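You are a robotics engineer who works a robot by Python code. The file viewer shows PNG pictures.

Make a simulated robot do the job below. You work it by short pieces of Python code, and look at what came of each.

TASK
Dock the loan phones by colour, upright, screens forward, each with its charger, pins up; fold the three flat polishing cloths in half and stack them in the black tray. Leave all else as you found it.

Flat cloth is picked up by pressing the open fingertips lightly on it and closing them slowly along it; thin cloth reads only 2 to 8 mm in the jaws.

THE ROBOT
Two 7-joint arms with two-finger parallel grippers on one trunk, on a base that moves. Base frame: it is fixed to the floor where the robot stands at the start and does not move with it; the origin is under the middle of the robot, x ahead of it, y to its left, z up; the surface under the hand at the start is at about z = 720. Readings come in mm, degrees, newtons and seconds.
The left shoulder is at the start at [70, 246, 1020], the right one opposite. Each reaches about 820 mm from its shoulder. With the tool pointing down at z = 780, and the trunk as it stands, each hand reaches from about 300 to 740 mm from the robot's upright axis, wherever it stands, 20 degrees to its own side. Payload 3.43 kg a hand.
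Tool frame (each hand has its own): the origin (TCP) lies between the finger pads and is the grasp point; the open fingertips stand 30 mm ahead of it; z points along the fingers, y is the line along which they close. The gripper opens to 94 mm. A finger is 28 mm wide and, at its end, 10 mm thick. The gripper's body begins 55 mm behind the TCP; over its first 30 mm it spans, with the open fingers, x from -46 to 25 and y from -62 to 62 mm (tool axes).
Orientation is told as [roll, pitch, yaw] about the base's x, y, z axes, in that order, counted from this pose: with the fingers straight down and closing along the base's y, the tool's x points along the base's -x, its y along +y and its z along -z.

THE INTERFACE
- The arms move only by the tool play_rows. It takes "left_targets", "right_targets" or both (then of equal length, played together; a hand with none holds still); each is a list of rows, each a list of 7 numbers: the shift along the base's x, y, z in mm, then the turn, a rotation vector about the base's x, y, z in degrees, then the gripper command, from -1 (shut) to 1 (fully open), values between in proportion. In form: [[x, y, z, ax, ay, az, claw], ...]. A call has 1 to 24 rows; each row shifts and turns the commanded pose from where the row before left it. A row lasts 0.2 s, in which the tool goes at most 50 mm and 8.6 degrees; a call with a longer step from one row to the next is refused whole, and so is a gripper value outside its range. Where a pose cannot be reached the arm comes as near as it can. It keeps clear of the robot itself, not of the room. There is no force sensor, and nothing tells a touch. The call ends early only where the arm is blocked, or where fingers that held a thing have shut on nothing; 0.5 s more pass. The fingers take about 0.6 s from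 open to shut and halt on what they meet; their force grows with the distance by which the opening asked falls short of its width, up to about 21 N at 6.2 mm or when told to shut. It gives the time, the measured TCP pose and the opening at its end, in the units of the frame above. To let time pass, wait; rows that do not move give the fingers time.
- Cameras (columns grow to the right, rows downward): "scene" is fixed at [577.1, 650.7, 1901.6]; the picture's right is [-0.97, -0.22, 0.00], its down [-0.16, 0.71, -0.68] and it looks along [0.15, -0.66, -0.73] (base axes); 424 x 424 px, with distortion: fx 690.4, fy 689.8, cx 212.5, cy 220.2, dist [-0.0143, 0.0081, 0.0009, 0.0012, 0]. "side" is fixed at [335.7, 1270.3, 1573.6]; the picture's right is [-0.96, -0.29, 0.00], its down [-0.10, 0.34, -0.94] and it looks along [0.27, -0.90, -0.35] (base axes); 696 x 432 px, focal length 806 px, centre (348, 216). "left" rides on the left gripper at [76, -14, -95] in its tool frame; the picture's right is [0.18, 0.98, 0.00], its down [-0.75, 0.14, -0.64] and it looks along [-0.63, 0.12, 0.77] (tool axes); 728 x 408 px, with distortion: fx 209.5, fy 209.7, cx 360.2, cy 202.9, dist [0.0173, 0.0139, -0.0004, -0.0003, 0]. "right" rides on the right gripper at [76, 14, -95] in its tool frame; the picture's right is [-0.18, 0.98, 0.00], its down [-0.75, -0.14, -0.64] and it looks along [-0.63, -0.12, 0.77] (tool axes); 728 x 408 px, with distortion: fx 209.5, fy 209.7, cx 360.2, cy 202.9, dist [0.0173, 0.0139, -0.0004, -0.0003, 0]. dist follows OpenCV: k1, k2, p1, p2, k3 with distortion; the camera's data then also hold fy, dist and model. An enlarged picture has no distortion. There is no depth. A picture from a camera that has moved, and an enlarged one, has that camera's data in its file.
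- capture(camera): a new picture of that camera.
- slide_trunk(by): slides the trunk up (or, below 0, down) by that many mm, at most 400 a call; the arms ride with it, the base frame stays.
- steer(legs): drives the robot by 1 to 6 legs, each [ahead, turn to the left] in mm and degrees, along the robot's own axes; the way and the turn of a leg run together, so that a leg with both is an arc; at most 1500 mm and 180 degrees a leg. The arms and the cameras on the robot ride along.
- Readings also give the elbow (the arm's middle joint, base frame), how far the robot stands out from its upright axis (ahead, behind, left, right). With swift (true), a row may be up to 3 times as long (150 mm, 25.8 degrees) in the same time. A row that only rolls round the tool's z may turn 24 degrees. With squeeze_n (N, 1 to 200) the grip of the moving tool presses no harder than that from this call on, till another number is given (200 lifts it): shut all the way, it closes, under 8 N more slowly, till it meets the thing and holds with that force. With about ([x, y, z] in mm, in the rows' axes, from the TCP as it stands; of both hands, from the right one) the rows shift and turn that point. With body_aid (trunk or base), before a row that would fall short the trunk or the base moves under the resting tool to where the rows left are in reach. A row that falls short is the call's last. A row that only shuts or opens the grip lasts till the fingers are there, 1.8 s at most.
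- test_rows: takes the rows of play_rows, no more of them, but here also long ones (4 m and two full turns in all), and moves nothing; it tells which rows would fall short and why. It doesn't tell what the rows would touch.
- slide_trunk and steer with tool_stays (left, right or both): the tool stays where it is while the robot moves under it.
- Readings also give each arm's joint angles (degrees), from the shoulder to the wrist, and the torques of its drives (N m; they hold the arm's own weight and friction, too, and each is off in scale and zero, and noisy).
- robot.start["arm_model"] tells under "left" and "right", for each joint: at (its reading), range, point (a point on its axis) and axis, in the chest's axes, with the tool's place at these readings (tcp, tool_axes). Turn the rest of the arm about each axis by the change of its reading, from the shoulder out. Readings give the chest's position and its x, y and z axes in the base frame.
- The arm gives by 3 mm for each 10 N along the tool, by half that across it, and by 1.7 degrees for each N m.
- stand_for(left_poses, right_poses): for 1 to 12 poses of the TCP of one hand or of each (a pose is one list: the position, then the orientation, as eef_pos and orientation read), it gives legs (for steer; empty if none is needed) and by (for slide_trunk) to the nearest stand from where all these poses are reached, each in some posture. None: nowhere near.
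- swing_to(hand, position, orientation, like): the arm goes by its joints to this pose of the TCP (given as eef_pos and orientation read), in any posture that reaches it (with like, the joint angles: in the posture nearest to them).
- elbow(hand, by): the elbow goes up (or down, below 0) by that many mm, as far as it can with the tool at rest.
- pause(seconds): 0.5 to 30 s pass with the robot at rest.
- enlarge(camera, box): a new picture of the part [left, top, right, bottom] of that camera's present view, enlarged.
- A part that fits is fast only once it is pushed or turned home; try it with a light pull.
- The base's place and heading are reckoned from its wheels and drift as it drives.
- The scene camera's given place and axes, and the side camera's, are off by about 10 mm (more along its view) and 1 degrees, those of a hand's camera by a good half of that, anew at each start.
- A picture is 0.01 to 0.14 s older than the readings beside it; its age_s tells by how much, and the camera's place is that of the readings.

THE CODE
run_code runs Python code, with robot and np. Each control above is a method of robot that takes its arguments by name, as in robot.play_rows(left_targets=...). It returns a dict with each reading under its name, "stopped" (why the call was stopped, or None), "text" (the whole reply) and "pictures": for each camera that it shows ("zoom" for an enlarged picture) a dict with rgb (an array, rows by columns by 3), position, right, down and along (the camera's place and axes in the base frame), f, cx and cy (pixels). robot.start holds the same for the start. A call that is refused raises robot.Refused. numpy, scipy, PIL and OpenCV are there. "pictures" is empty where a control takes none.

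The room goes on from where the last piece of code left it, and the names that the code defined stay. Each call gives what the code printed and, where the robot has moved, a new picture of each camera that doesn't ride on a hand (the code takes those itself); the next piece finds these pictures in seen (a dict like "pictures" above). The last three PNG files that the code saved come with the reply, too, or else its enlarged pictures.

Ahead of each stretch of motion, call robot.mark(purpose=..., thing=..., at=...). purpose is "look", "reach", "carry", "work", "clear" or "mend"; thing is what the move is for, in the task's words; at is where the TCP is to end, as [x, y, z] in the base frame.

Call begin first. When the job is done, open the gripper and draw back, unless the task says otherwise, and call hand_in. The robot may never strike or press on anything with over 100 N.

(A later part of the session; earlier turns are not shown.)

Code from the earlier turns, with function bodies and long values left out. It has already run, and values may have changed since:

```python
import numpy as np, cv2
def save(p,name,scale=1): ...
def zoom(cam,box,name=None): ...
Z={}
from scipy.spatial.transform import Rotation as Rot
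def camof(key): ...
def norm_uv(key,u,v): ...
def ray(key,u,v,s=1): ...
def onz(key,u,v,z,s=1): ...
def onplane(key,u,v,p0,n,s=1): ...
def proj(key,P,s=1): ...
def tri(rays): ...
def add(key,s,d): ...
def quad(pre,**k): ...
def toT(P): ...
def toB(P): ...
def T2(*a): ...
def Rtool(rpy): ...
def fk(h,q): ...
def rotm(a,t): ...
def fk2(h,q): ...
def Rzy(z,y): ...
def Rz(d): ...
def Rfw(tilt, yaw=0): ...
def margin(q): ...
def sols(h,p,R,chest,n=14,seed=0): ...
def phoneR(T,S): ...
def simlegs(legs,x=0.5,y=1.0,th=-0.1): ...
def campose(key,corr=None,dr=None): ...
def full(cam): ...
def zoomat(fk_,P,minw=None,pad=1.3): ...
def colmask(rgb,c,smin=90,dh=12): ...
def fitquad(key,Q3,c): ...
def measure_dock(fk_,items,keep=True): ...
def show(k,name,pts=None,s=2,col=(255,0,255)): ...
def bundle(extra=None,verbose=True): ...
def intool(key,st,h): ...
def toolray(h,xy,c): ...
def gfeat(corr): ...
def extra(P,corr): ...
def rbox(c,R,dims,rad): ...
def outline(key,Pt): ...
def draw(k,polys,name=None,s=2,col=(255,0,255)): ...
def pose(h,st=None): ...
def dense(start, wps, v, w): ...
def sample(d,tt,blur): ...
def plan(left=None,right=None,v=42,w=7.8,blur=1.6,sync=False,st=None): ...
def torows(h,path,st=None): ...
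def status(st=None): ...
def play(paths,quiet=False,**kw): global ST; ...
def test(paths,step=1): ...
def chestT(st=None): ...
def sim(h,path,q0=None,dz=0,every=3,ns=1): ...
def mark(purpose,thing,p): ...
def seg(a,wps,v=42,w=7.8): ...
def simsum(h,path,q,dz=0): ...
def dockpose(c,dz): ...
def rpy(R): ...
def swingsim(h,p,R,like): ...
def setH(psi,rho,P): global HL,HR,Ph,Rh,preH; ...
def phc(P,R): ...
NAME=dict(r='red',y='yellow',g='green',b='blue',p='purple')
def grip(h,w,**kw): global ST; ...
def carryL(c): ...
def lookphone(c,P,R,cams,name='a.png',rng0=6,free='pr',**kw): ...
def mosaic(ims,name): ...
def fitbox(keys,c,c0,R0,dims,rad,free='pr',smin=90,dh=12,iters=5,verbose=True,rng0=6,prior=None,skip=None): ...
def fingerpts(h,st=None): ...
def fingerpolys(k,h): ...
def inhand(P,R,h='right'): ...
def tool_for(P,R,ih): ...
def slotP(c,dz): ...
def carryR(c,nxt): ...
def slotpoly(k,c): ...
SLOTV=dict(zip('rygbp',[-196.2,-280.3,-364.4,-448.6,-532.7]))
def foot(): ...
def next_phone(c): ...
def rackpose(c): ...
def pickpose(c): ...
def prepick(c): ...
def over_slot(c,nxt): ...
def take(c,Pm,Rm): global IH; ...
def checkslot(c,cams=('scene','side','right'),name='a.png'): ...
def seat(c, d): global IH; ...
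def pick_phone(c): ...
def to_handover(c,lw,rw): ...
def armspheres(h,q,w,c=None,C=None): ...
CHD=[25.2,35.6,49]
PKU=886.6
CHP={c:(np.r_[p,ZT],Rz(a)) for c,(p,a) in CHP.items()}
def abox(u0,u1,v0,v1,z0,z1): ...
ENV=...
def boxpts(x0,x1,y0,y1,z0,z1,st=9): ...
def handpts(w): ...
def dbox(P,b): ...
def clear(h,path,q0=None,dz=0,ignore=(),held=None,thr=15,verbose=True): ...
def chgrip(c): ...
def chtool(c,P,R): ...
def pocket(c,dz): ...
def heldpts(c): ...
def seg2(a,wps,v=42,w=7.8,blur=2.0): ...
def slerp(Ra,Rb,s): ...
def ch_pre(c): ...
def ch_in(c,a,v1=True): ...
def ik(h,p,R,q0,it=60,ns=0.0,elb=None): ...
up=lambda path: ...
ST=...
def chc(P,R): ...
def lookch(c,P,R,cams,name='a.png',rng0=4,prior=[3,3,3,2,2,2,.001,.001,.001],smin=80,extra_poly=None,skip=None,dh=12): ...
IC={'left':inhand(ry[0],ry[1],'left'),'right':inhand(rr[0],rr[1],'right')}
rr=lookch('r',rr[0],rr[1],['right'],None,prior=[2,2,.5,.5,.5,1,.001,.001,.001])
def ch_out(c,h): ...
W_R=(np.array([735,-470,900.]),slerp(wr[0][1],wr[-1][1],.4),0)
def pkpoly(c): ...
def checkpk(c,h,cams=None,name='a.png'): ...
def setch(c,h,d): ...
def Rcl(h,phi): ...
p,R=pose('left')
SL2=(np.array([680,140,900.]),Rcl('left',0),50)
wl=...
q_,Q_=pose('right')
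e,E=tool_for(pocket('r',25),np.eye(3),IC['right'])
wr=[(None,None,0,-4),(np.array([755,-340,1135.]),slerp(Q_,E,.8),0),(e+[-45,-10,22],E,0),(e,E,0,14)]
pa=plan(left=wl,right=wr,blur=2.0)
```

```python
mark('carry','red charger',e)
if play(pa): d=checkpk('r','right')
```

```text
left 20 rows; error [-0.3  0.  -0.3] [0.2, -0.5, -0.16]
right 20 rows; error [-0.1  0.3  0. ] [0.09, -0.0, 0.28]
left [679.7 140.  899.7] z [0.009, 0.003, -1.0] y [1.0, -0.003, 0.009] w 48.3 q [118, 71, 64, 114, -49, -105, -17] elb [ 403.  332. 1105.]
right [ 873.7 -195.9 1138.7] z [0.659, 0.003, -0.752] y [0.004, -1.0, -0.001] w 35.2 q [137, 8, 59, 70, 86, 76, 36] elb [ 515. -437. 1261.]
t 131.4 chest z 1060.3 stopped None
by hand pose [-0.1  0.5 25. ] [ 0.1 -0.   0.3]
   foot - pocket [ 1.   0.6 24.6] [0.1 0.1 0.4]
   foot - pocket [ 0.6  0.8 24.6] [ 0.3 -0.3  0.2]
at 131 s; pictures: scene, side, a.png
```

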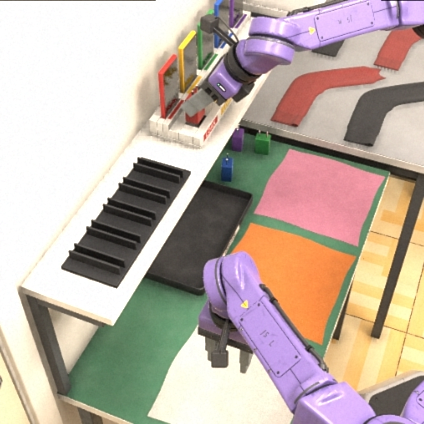

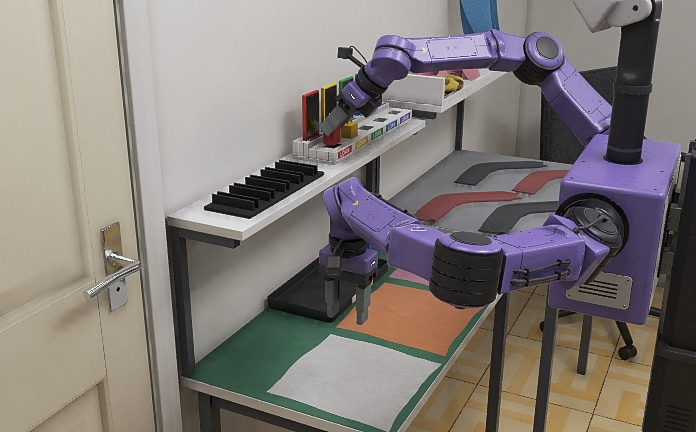

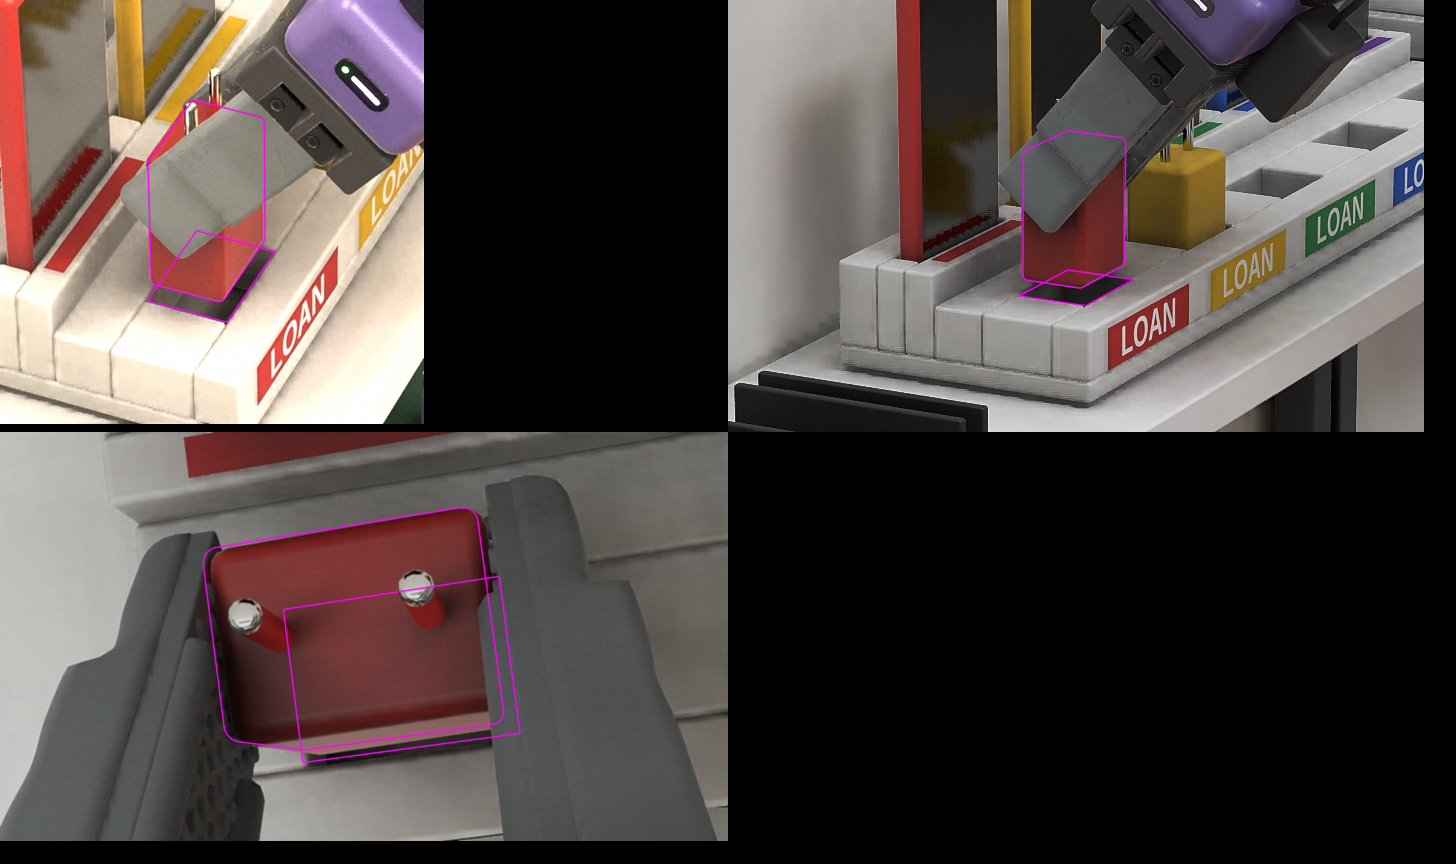

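```python
def reachable(pa):
    n=len(next(iter(pa.values()))); step=1 if n<=24 else 2
    rows={h:torows(h,p[step-1::step]+([p[-1]] if len(p)%step else [])) for h,p in pa.items()}
    t=robot.test_rows(**{h+'_targets':x for h,x in rows.items()})['text']
    if 'every row is in reach' not in t: print(t); return False
    return True
def goto_ch(c):
    a=pose('right'); pa=plan(right=[(a[0]-50*a[1][:,2],a[1],48,25)]+ch_in(c,a),blur=2.0)
    clear('right',pa['right'],thr=20)
    if not reachable(pa): return None
    mark('reach',NAME[c]+' charger',chtool(c,*CHP[c])[0])
    if not play(pa): return None
    r_=lookch(c,*CHP[c],['right'],'b.png',prior=[3,3,1,.01,.01,1,.001,.001,.001]); return r_[:2]
if setch('r','right',[0.8,0.6,24.6]): res=goto_ch('b')
```

```text
by hand pose [-0.3  0.2  0.8] [ 0.1 -0.   0.2]
   foot - pocket [-0.1  0.1  1.1] [ 0.1 -0.   0.3]
   foot - pocket [-0.7  0.1 -0.7] [ 0.2 -0.3  0.3]
grip [('right', 48.3)] None
  right 19 rows; min [108.   9.  42.  73.  44.  27.  39.] max [146.  75.  62. 128.  84.  78.  50.] dq 11.0 err 0.0
     close: [('dr', 'hand', 6, 0), ('dockF', 'hand', 10, 0), ('dpr', 'hand', 12, 0)]
right 19 rows; error [-0.1  0.3  0.2] [-0.06, 0.19, -0.36]
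left [679.7 139.8 900. ] z [0.009, 0.003, -1.0] y [1.0, -0.003, 0.009] w 48.3 q [118, 71, 64, 114, -49, -104, -17] elb [ 403.  332. 1105.]
right [ 868.8 -441.5  804.9] z [0.676, 0.198, -0.71] y [0.281, -0.96, 0.0] w 52.2 q [114, 49, 38, 98, 47, 23, 59] elb [ 503. -631. 1123.]
t 137.9 chest z 1060.5 stopped None
b centre [ 912.  -429.1  742.8] shift [-1.  -0.5  0.6] turn [-0.0, 0.0, 0.24] dims [25.2 35.6 49. ] n {'r_z271': 107} med res 0.13
at 138 s; pictures: scene, side, a.png, b.png
```

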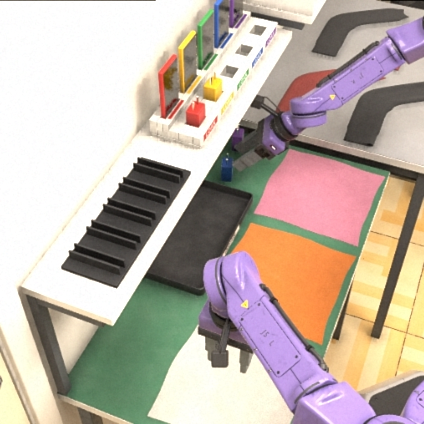

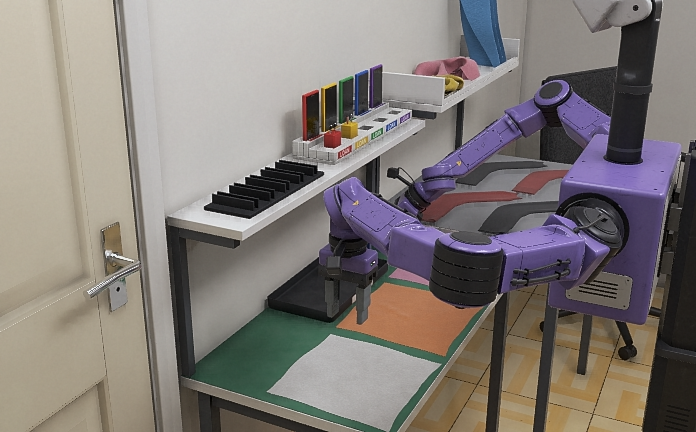

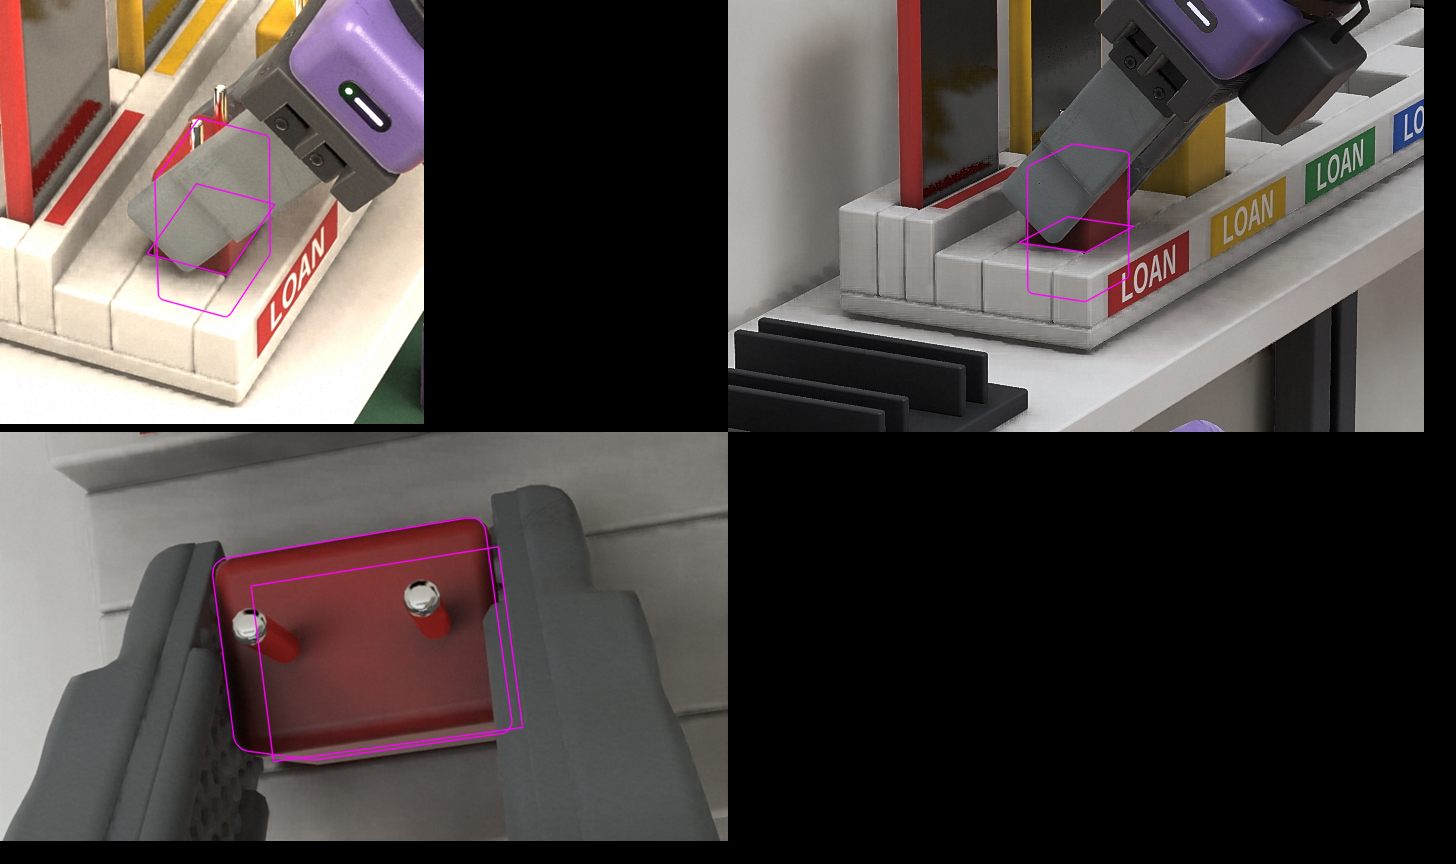

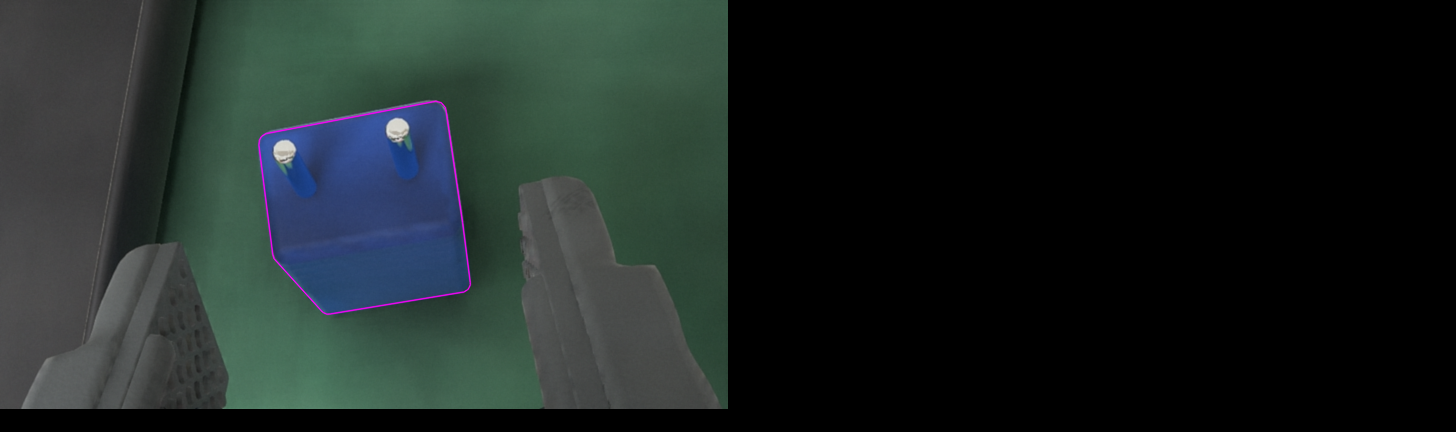

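```python
def fetch_ch(c,P,R):
    CHP[c]=(P,R); t=chtool(c,P,R); h='right'
    mark('reach',NAME[c]+' charger',t[0])
    if not play(plan(right=[(*t,48,18)]),quiet=True): return None
    grip(h,0)
    if not 34<ST['right_gripper_width']<36.5: print('odd width'); return None
    IC[h]=inhand(P,R,h); IC[h][0][1]=0
    # the pads square the charger up
    rv=Rot.from_matrix(IC[h][1]@chgrip(c)[1]).as_rotvec(); IC[h]=(IC[h][0],Rot.from_rotvec([0,rv[1],0]).as_matrix()@chgrip(c)[1].T)
    for k in ('ch'+c,'pin'+c): ENV.pop(k,None)
    w=ch_out(c,h); w[-1]=(w[-1][0]+[-0.7,0,0],)+w[-1][1:]
    pa=plan(right=w,blur=2.0); clear(h,pa[h],thr=20,held=heldpts(c))
    if not reachable(pa): return None
    mark('carry',NAME[c]+' charger',w[-1][0])
    if not play(pa): return None
    return checkpk(c,h)
d=fetch_ch('b',*res)
```

```text
grip [('right', 35.2)] None
  right 20 rows; min [106.  42.  27.  88.  41.  18.  20.] max [153.  73.  64. 131.  69.  81.  60.] dq 10.0 err 0.0
     close: [('table', 'held', 5, 0), ('dockF', 'held', 5, 19)]
right 20 rows; error [ 0.3  0.3 -0.1] [-0.21, -0.3, 0.23]
left [679.6 139.7 900.2] z [0.009, 0.003, -1.0] y [1.0, -0.003, 0.009] w 48.3 q [118, 71, 64, 114, -50, -104, -17] elb [ 403.  332. 1105.]
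right [ 872.4 -448.3 1137.4] z [0.708, 0.0, -0.706] y [0.004, -1.0, 0.004] w 35.2 q [140, 48, 57, 91, 73, 72, 22] elb [ 456. -622. 1215.]
t 145.1 chest z 1061.0 stopped None
by hand pose [-0.2  0.2 25. ] [-0.2 -0.3  0.2]
   foot - pocket [ 0.8 -0.4 25.1] [-0.3 -0.3  0.4]
   foot - pocket [ 0.6 -0.  25.1] [-0.2 -0.9  0.3]
at 145 s; pictures: scene, side, a.png
```

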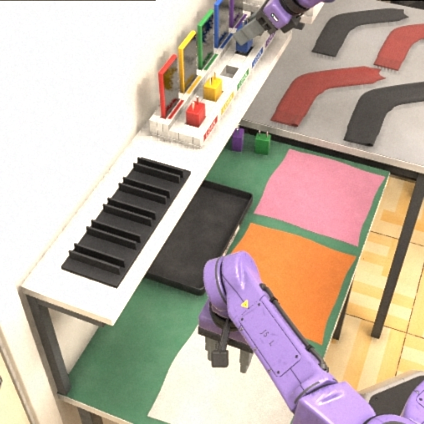

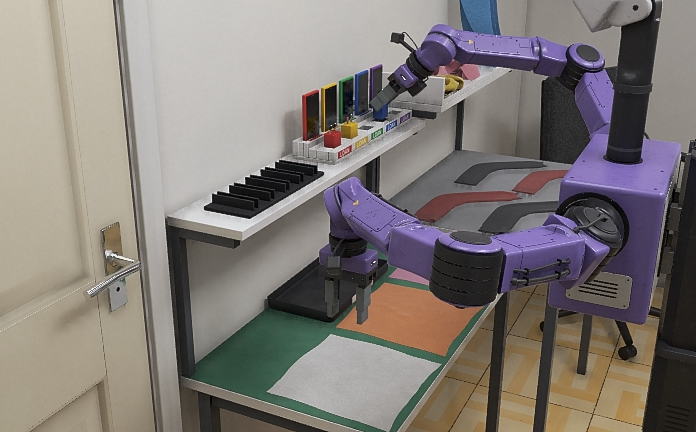

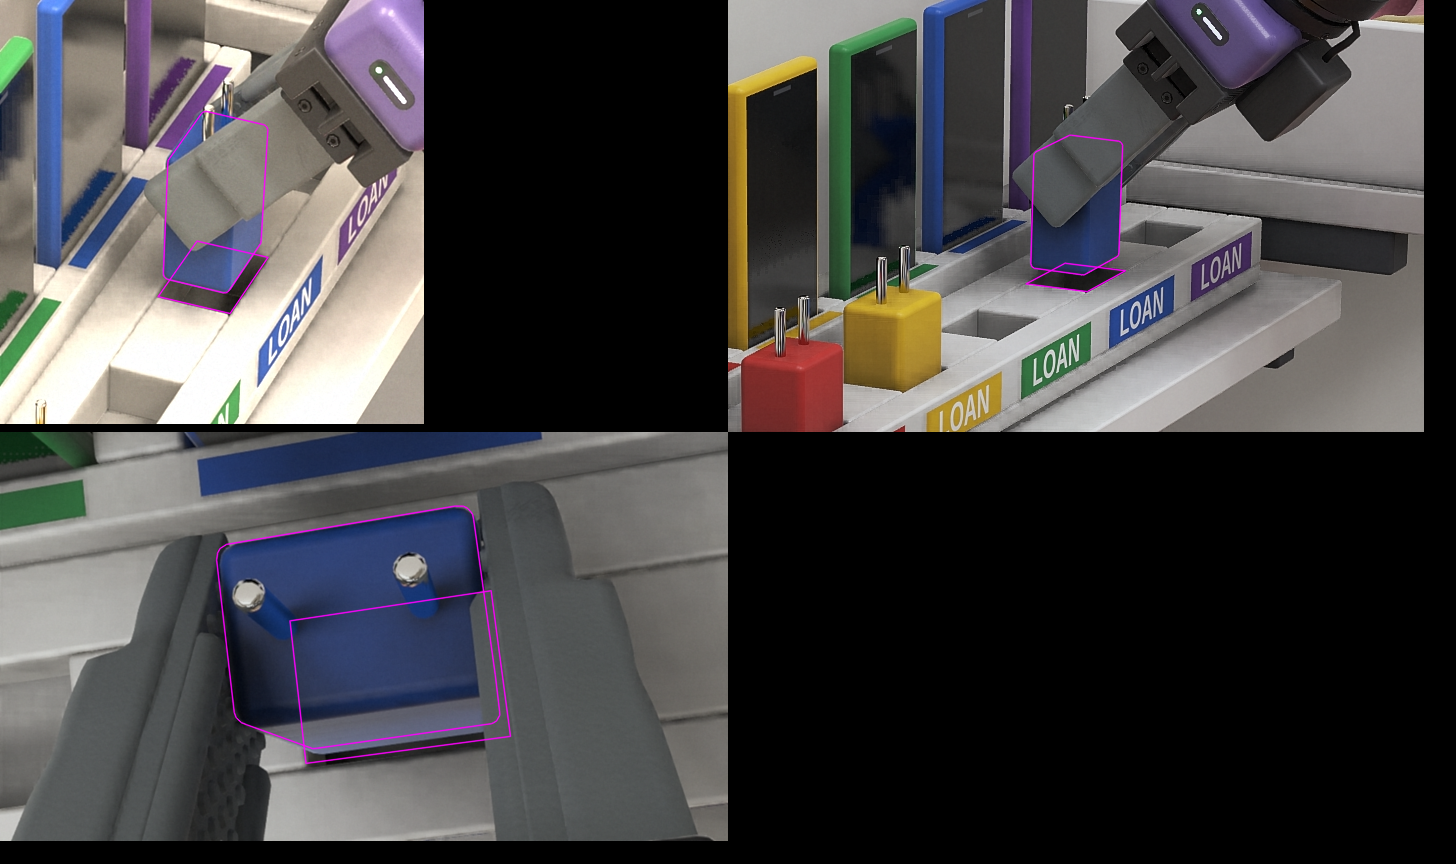

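```python
if setch('b','right',[0.65,-0.1,25.1]):
    res=goto_ch('g')
    kg=[k for k in Z if k.startswith('r_z')][-1]
    draw(kg,[outline(kg,rbox(chc(*CHP['g']),CHP['g'][1],CHD,2))],'c.png',2)
```

```text
by hand pose [-0.4 -0.2  0.4] [-0.2 -0.3  0.2]
   foot - pocket [-0.3 -0.2  0.5] [-0.2 -0.3  0.3]
   foot - pocket [-0.8 -0.4  0.2] [-0.2 -0.4  0.3]
grip [('right', 48.3)] None
  right 18 rows; min [99. 26. 46. 69. 29. 70. 24.] max [150.  61.  58. 124.  71. 114. 101.] dq 10.0 err 0.0
     close: [('db', 'hand', 6, 0), ('dockF', 'hand', 9, 0), ('dpb', 'hand', 12, 1), ('ping', 'hand', 19, 16)]
right 18 rows; error [-0.5  0.5  0.4] [0.12, -0.12, -0.12]
left [679.5 139.7 900.2] z [0.009, 0.003, -1.0] y [1.0, -0.003, 0.009] w 48.3 q [118, 71, 64, 114, -49, -104, -17] elb [ 403.  332. 1105.]
right [ 857.7 -505.8  805.1] z [0.109, -0.697, -0.708] y [-0.988, -0.153, -0.002] w 54.3 q [102, 24, 47, 69, 45, 102, 97] elb [ 579. -521. 1096.]
t 151.7 chest z 1060.6 stopped None
g centre [ 863.3 -553.   742.2] shift [-2.  -1.3 -0. ] turn [0.0, -0.0, 0.01] dims [25.2 35.6 49. ] n {'r_z285': 16} med res 0.08
at 152 s; pictures: scene, side, a.png, b.png, c.png
```

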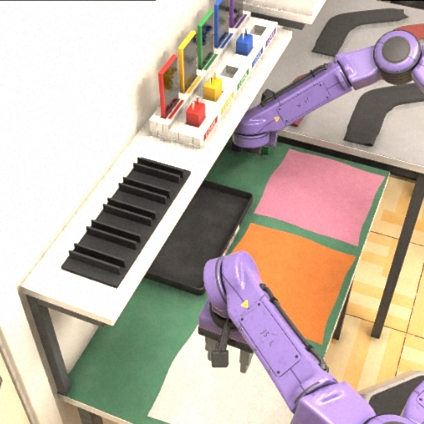

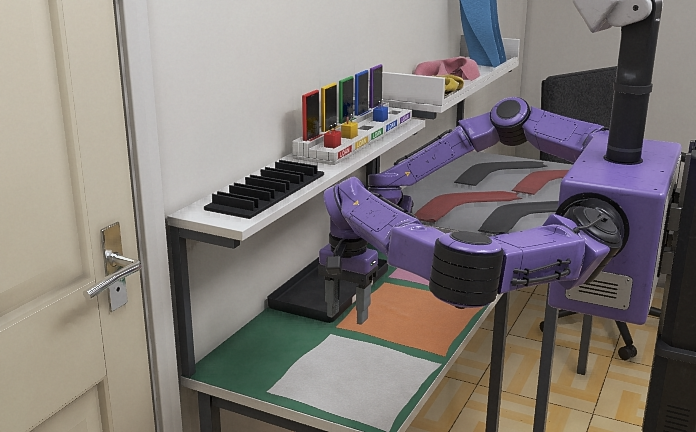

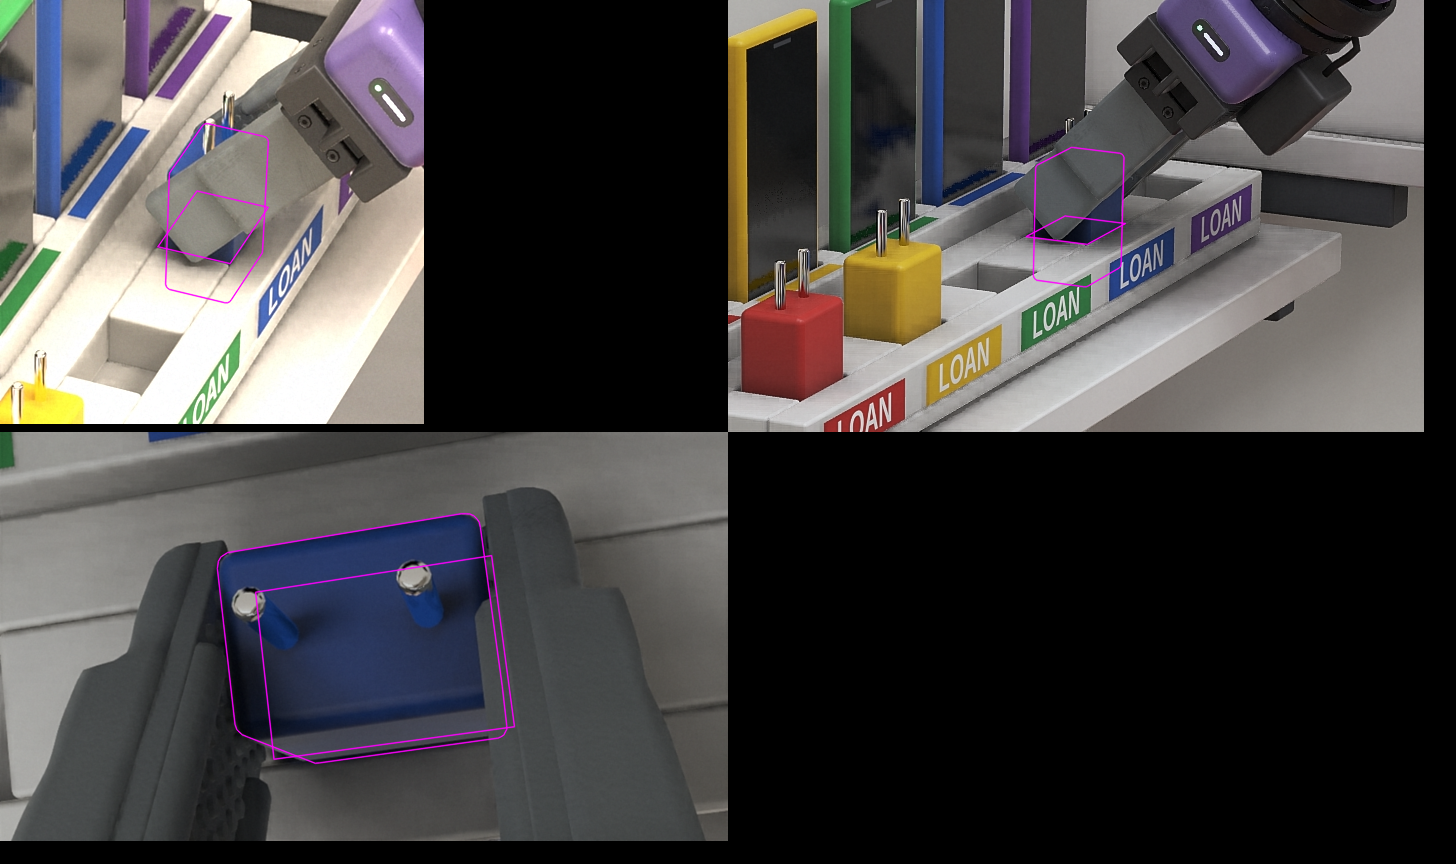

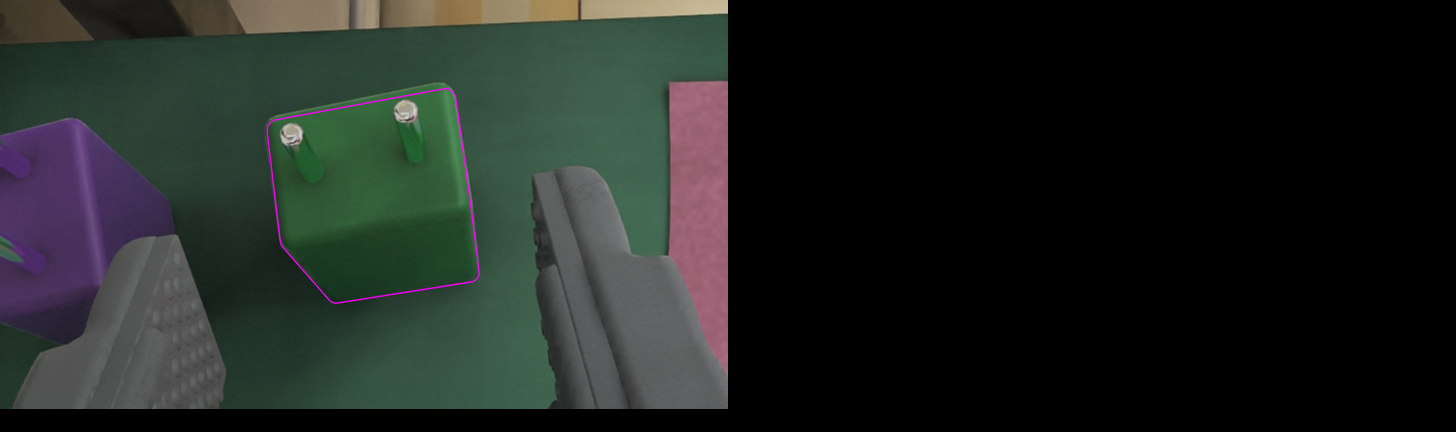

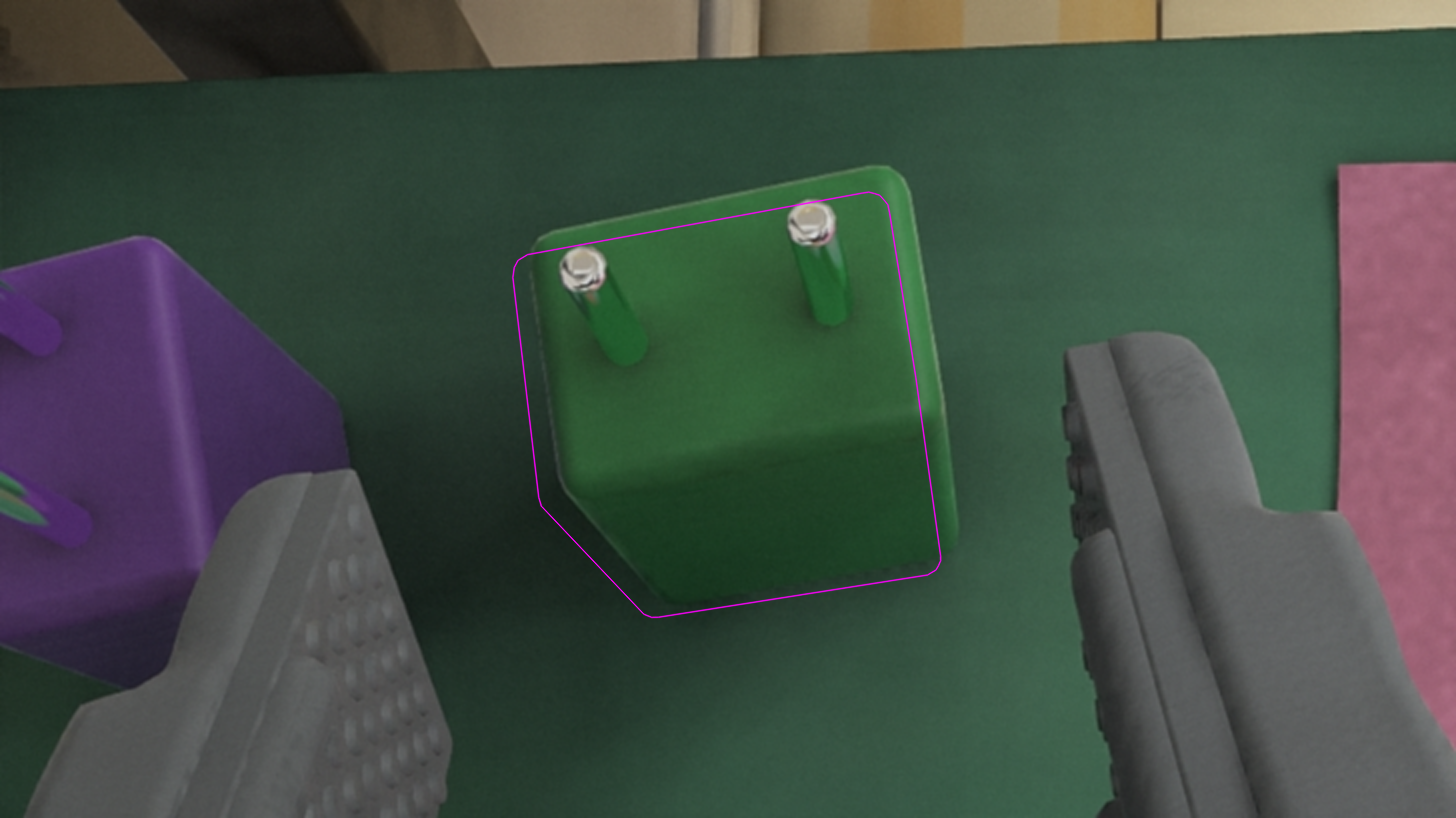

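```python
a_,b_=toT(onz(kg,583,266,785.6,2)),toT(onz(kg,812,220,785.6,2)); print(a_,b_,np.linalg.norm(a_-b_),np.degrees(np.arctan2(*(a_-b_)[[1,0]])))
Pg=np.r_[((a_+b_)/2)[:2]*.5+res[0][:2]*.5,718.4]; print(Pg)
d=fetch_ch('g',Pg,Rz(np.degrees(np.arctan2(*(a_-b_)[[1,0]]))-90))
```

```text
[ 872.6 -551.9  785.6] [ 854.  -555.2  785.6] 18.963815459631086 9.948454678146446
[ 863.3 -553.3  718.4]
grip [('right', 35.2)] None
  right 20 rows; min [97. 27. 39. 66. 35. 81. 28.] max [147.  53.  71. 122.  64. 105. 104.] dq 13.0 err 0.0
     close: [('table', 'held', 5, 0), ('dockF', 'held', 6, 19)]
right 20 rows; error [-0.4  0.6 -0.8] [-0.14, -0.2, 0.3]
left [679.7 139.7 900.1] z [0.009, 0.003, -1.0] y [1.0, -0.003, 0.009] w 48.3 q [118, 71, 64, 114, -49, -104, -17] elb [ 403.  332. 1105.]
right [ 872.7 -363.8 1137.4] z [0.708, 0.002, -0.706] y [0.005, -1.0, 0.002] w 35.2 q [136, 38, 63, 90, 69, 76, 30] elb [ 487. -583. 1226.]
t 158.1 chest z 1060.6 stopped None
by hand pose [-0.9  0.5 24.2] [-0.1 -0.2  0.3]
   foot - pocket [-1.2 -0.1 24.1] [-0.2 -0.2  0.3]
   foot - pocket [-1.9  1.3 24.6] [-0.2 -0.4  0.4]
at 158 s; pictures: scene, side, a.png
```

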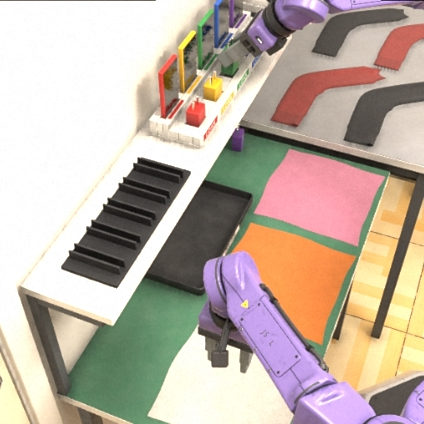

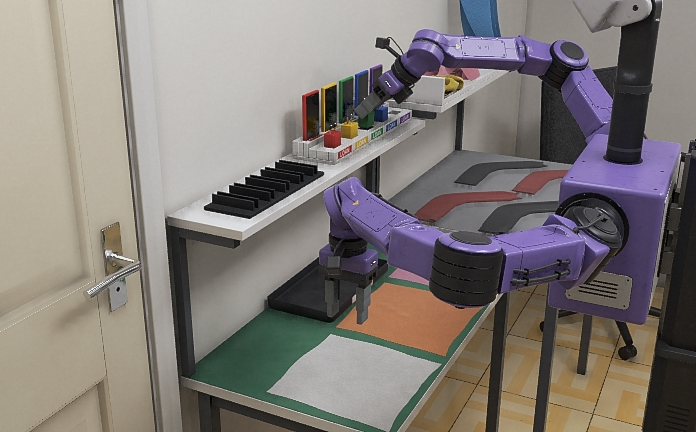

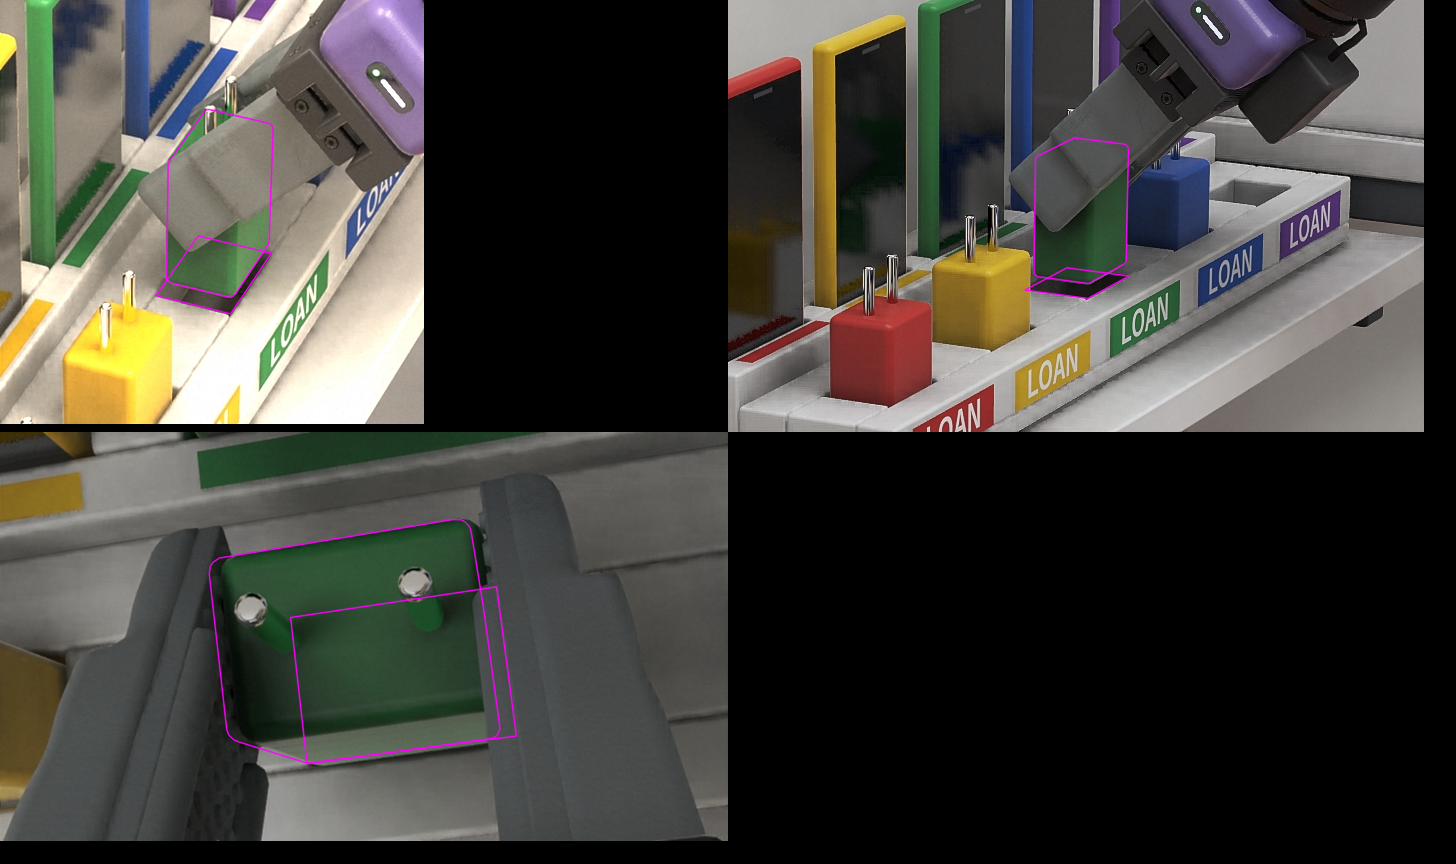

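```python
if setch('g','right',[-1.4,0.25,24.2]): res=goto_ch('p')
```

```text
by hand pose [-0.2 -0.6  0.7] [-0.1 -0.2  0.3]
   foot - pocket [-0.1 -0.4  0.6] [-0.1 -0.2  0.3]
   foot - pocket [-0.8  0.5  0.6] [-0.1 -0.3  0.4]
grip [('right', 48.3)] None
  right 18 rows; min [106.  39.  47.  88.  52.  23.  13.] max [143.  92.  65. 126.  73.  83.  33.] dq 9.0 err 0.0
     close: [('dg', 'hand', 6, 0), ('dockF', 'hand', 10, 0), ('dpg', 'hand', 12, 0)]
right 18 rows; error [ 0.4  0.2 -0.1] [0.07, 0.32, 0.08]
left [679.4 139.6 900.3] z [0.009, 0.003, -1.0] y [1.0, -0.003, 0.009] w 48.3 q [118, 71, 64, 114, -49, -104, -17] elb [ 403.  332. 1105.]
right [ 884.9 -552.4  804.6] z [0.686, 0.156, -0.711] y [0.22, -0.976, -0.002] w 54.3 q [112, 59, 40, 88, 77, 19, 23] elb [ 472. -662. 1102.]
t 164.6 chest z 1060.6 stopped None
p centre [ 928.8 -543.   742.4] shift [-0.6 -0.4  0.2] turn [-0.0, 0.0, -0.08] dims [25.2 35.6 49. ] n {'r_z299': 105} med res 0.11
at 165 s; pictures: scene, side, a.png, b.png
```

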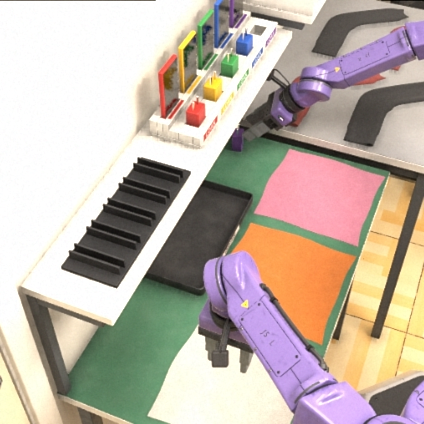

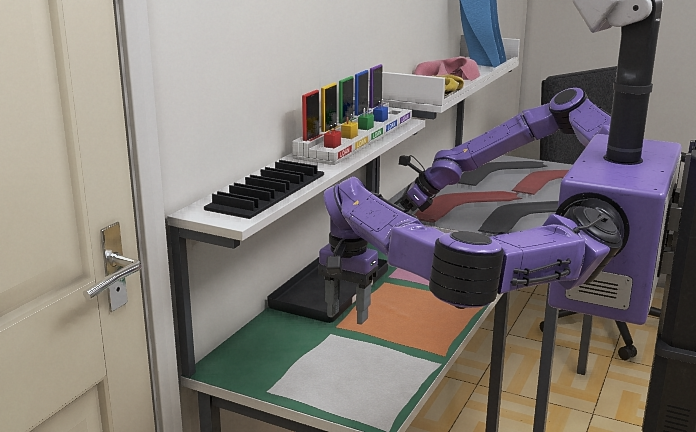

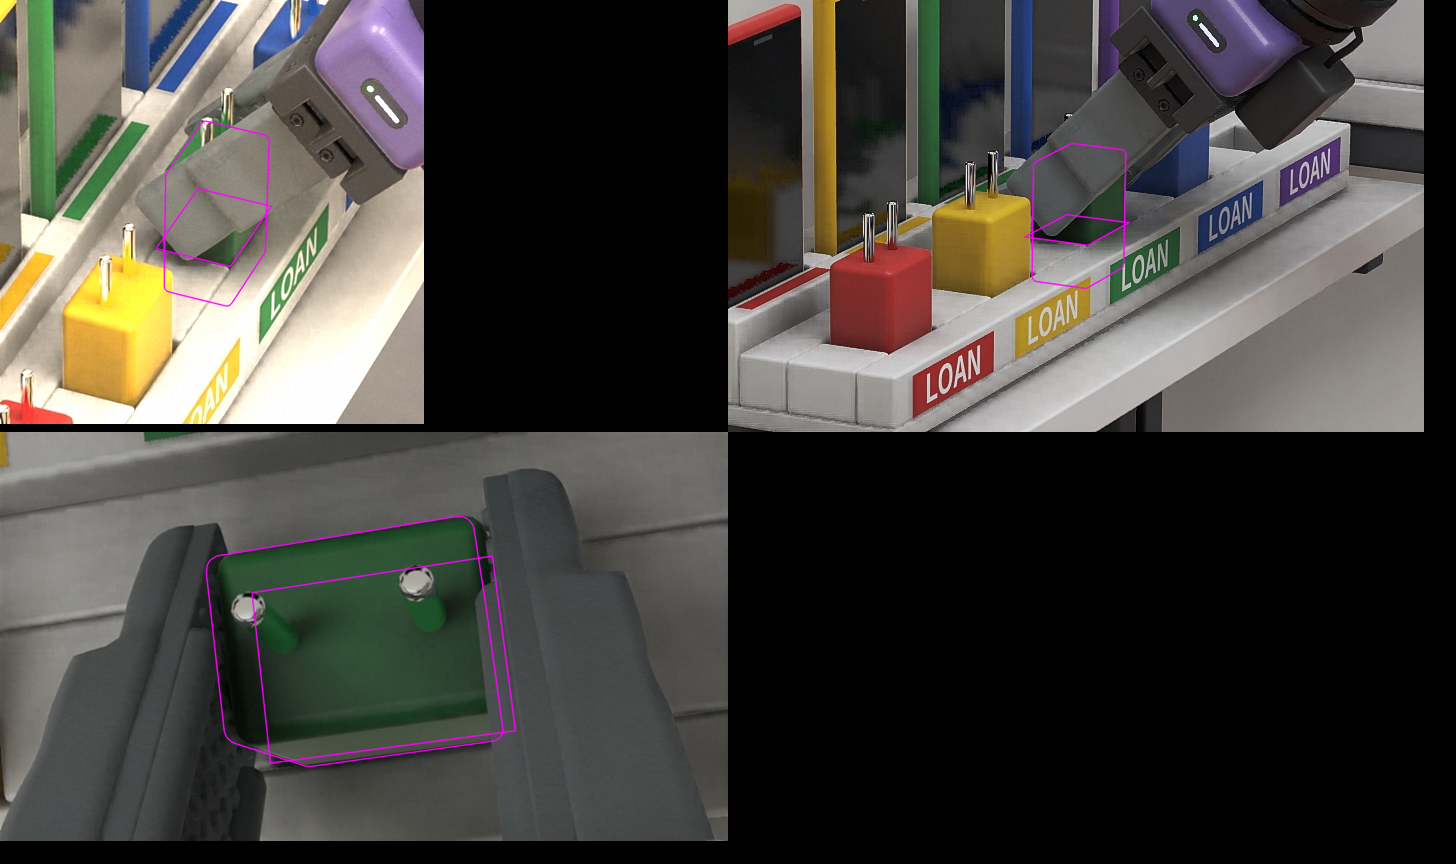

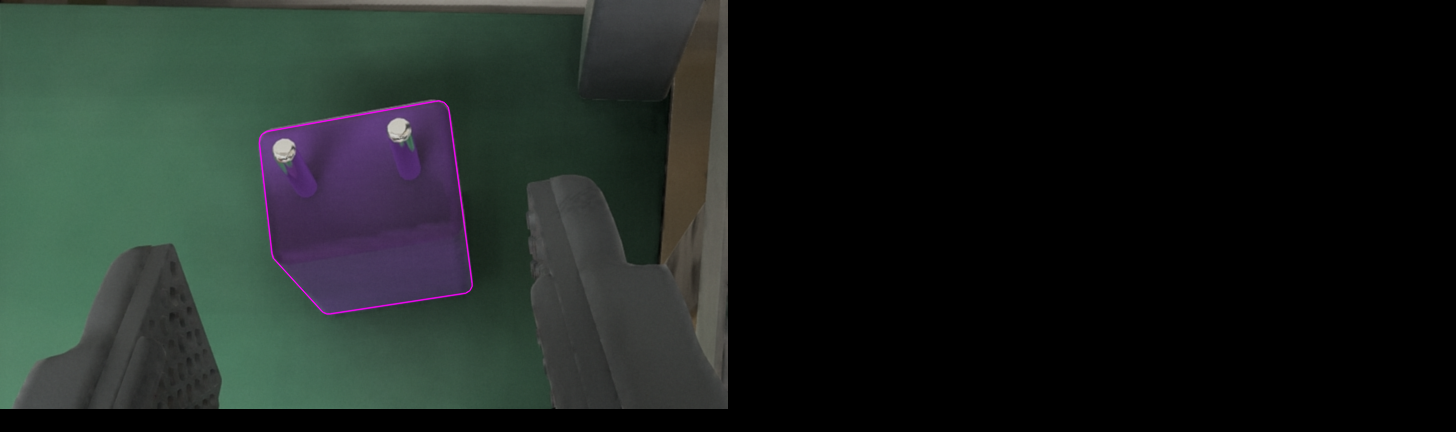

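```python
d=fetch_ch('p',*res)
```

```text
grip [('right', 35.2)] None
  right 20 rows; min [103.  51.  31.  78.  49.  14.   7.] max [145.  97.  70. 126.  83.  87.  31.] dq 12.0 err 0.0
     close: [('table', 'held', 5, 0), ('dockF', 'held', 6, 19), ('brR', 'cam', 15, 4), ('postR', 'hand', 15, 0)]
right 20 rows; error [0.2 0.2 0. ] [0.0, -0.2, 0.14]
left [679.6 139.7 900.1] z [0.009, 0.003, -1.0] y [1.0, -0.003, 0.009] w 48.3 q [118, 71, 64, 114, -50, -104, -17] elb [ 403.  332. 1105.]
right [ 872.2 -532.5 1138.1] z [0.711, 0.002, -0.703] y [0.002, -1.0, 0.0] w 35.2 q [140, 57, 58, 88, 73, 73, 9] elb [ 436. -655. 1187.]
t 171.3 chest z 1060.9 stopped None
by hand pose [-0.3  0.3 25.1] [ 0.  -0.2  0.1]
   foot - pocket [-0.1 -0.5 25.3] [-0.1 -0.2  0.3]
   foot - pocket [-0.3 -0.  25.3] [-0.1 -0.5  0.3]
at 171 s; pictures: scene, side, a.png
```

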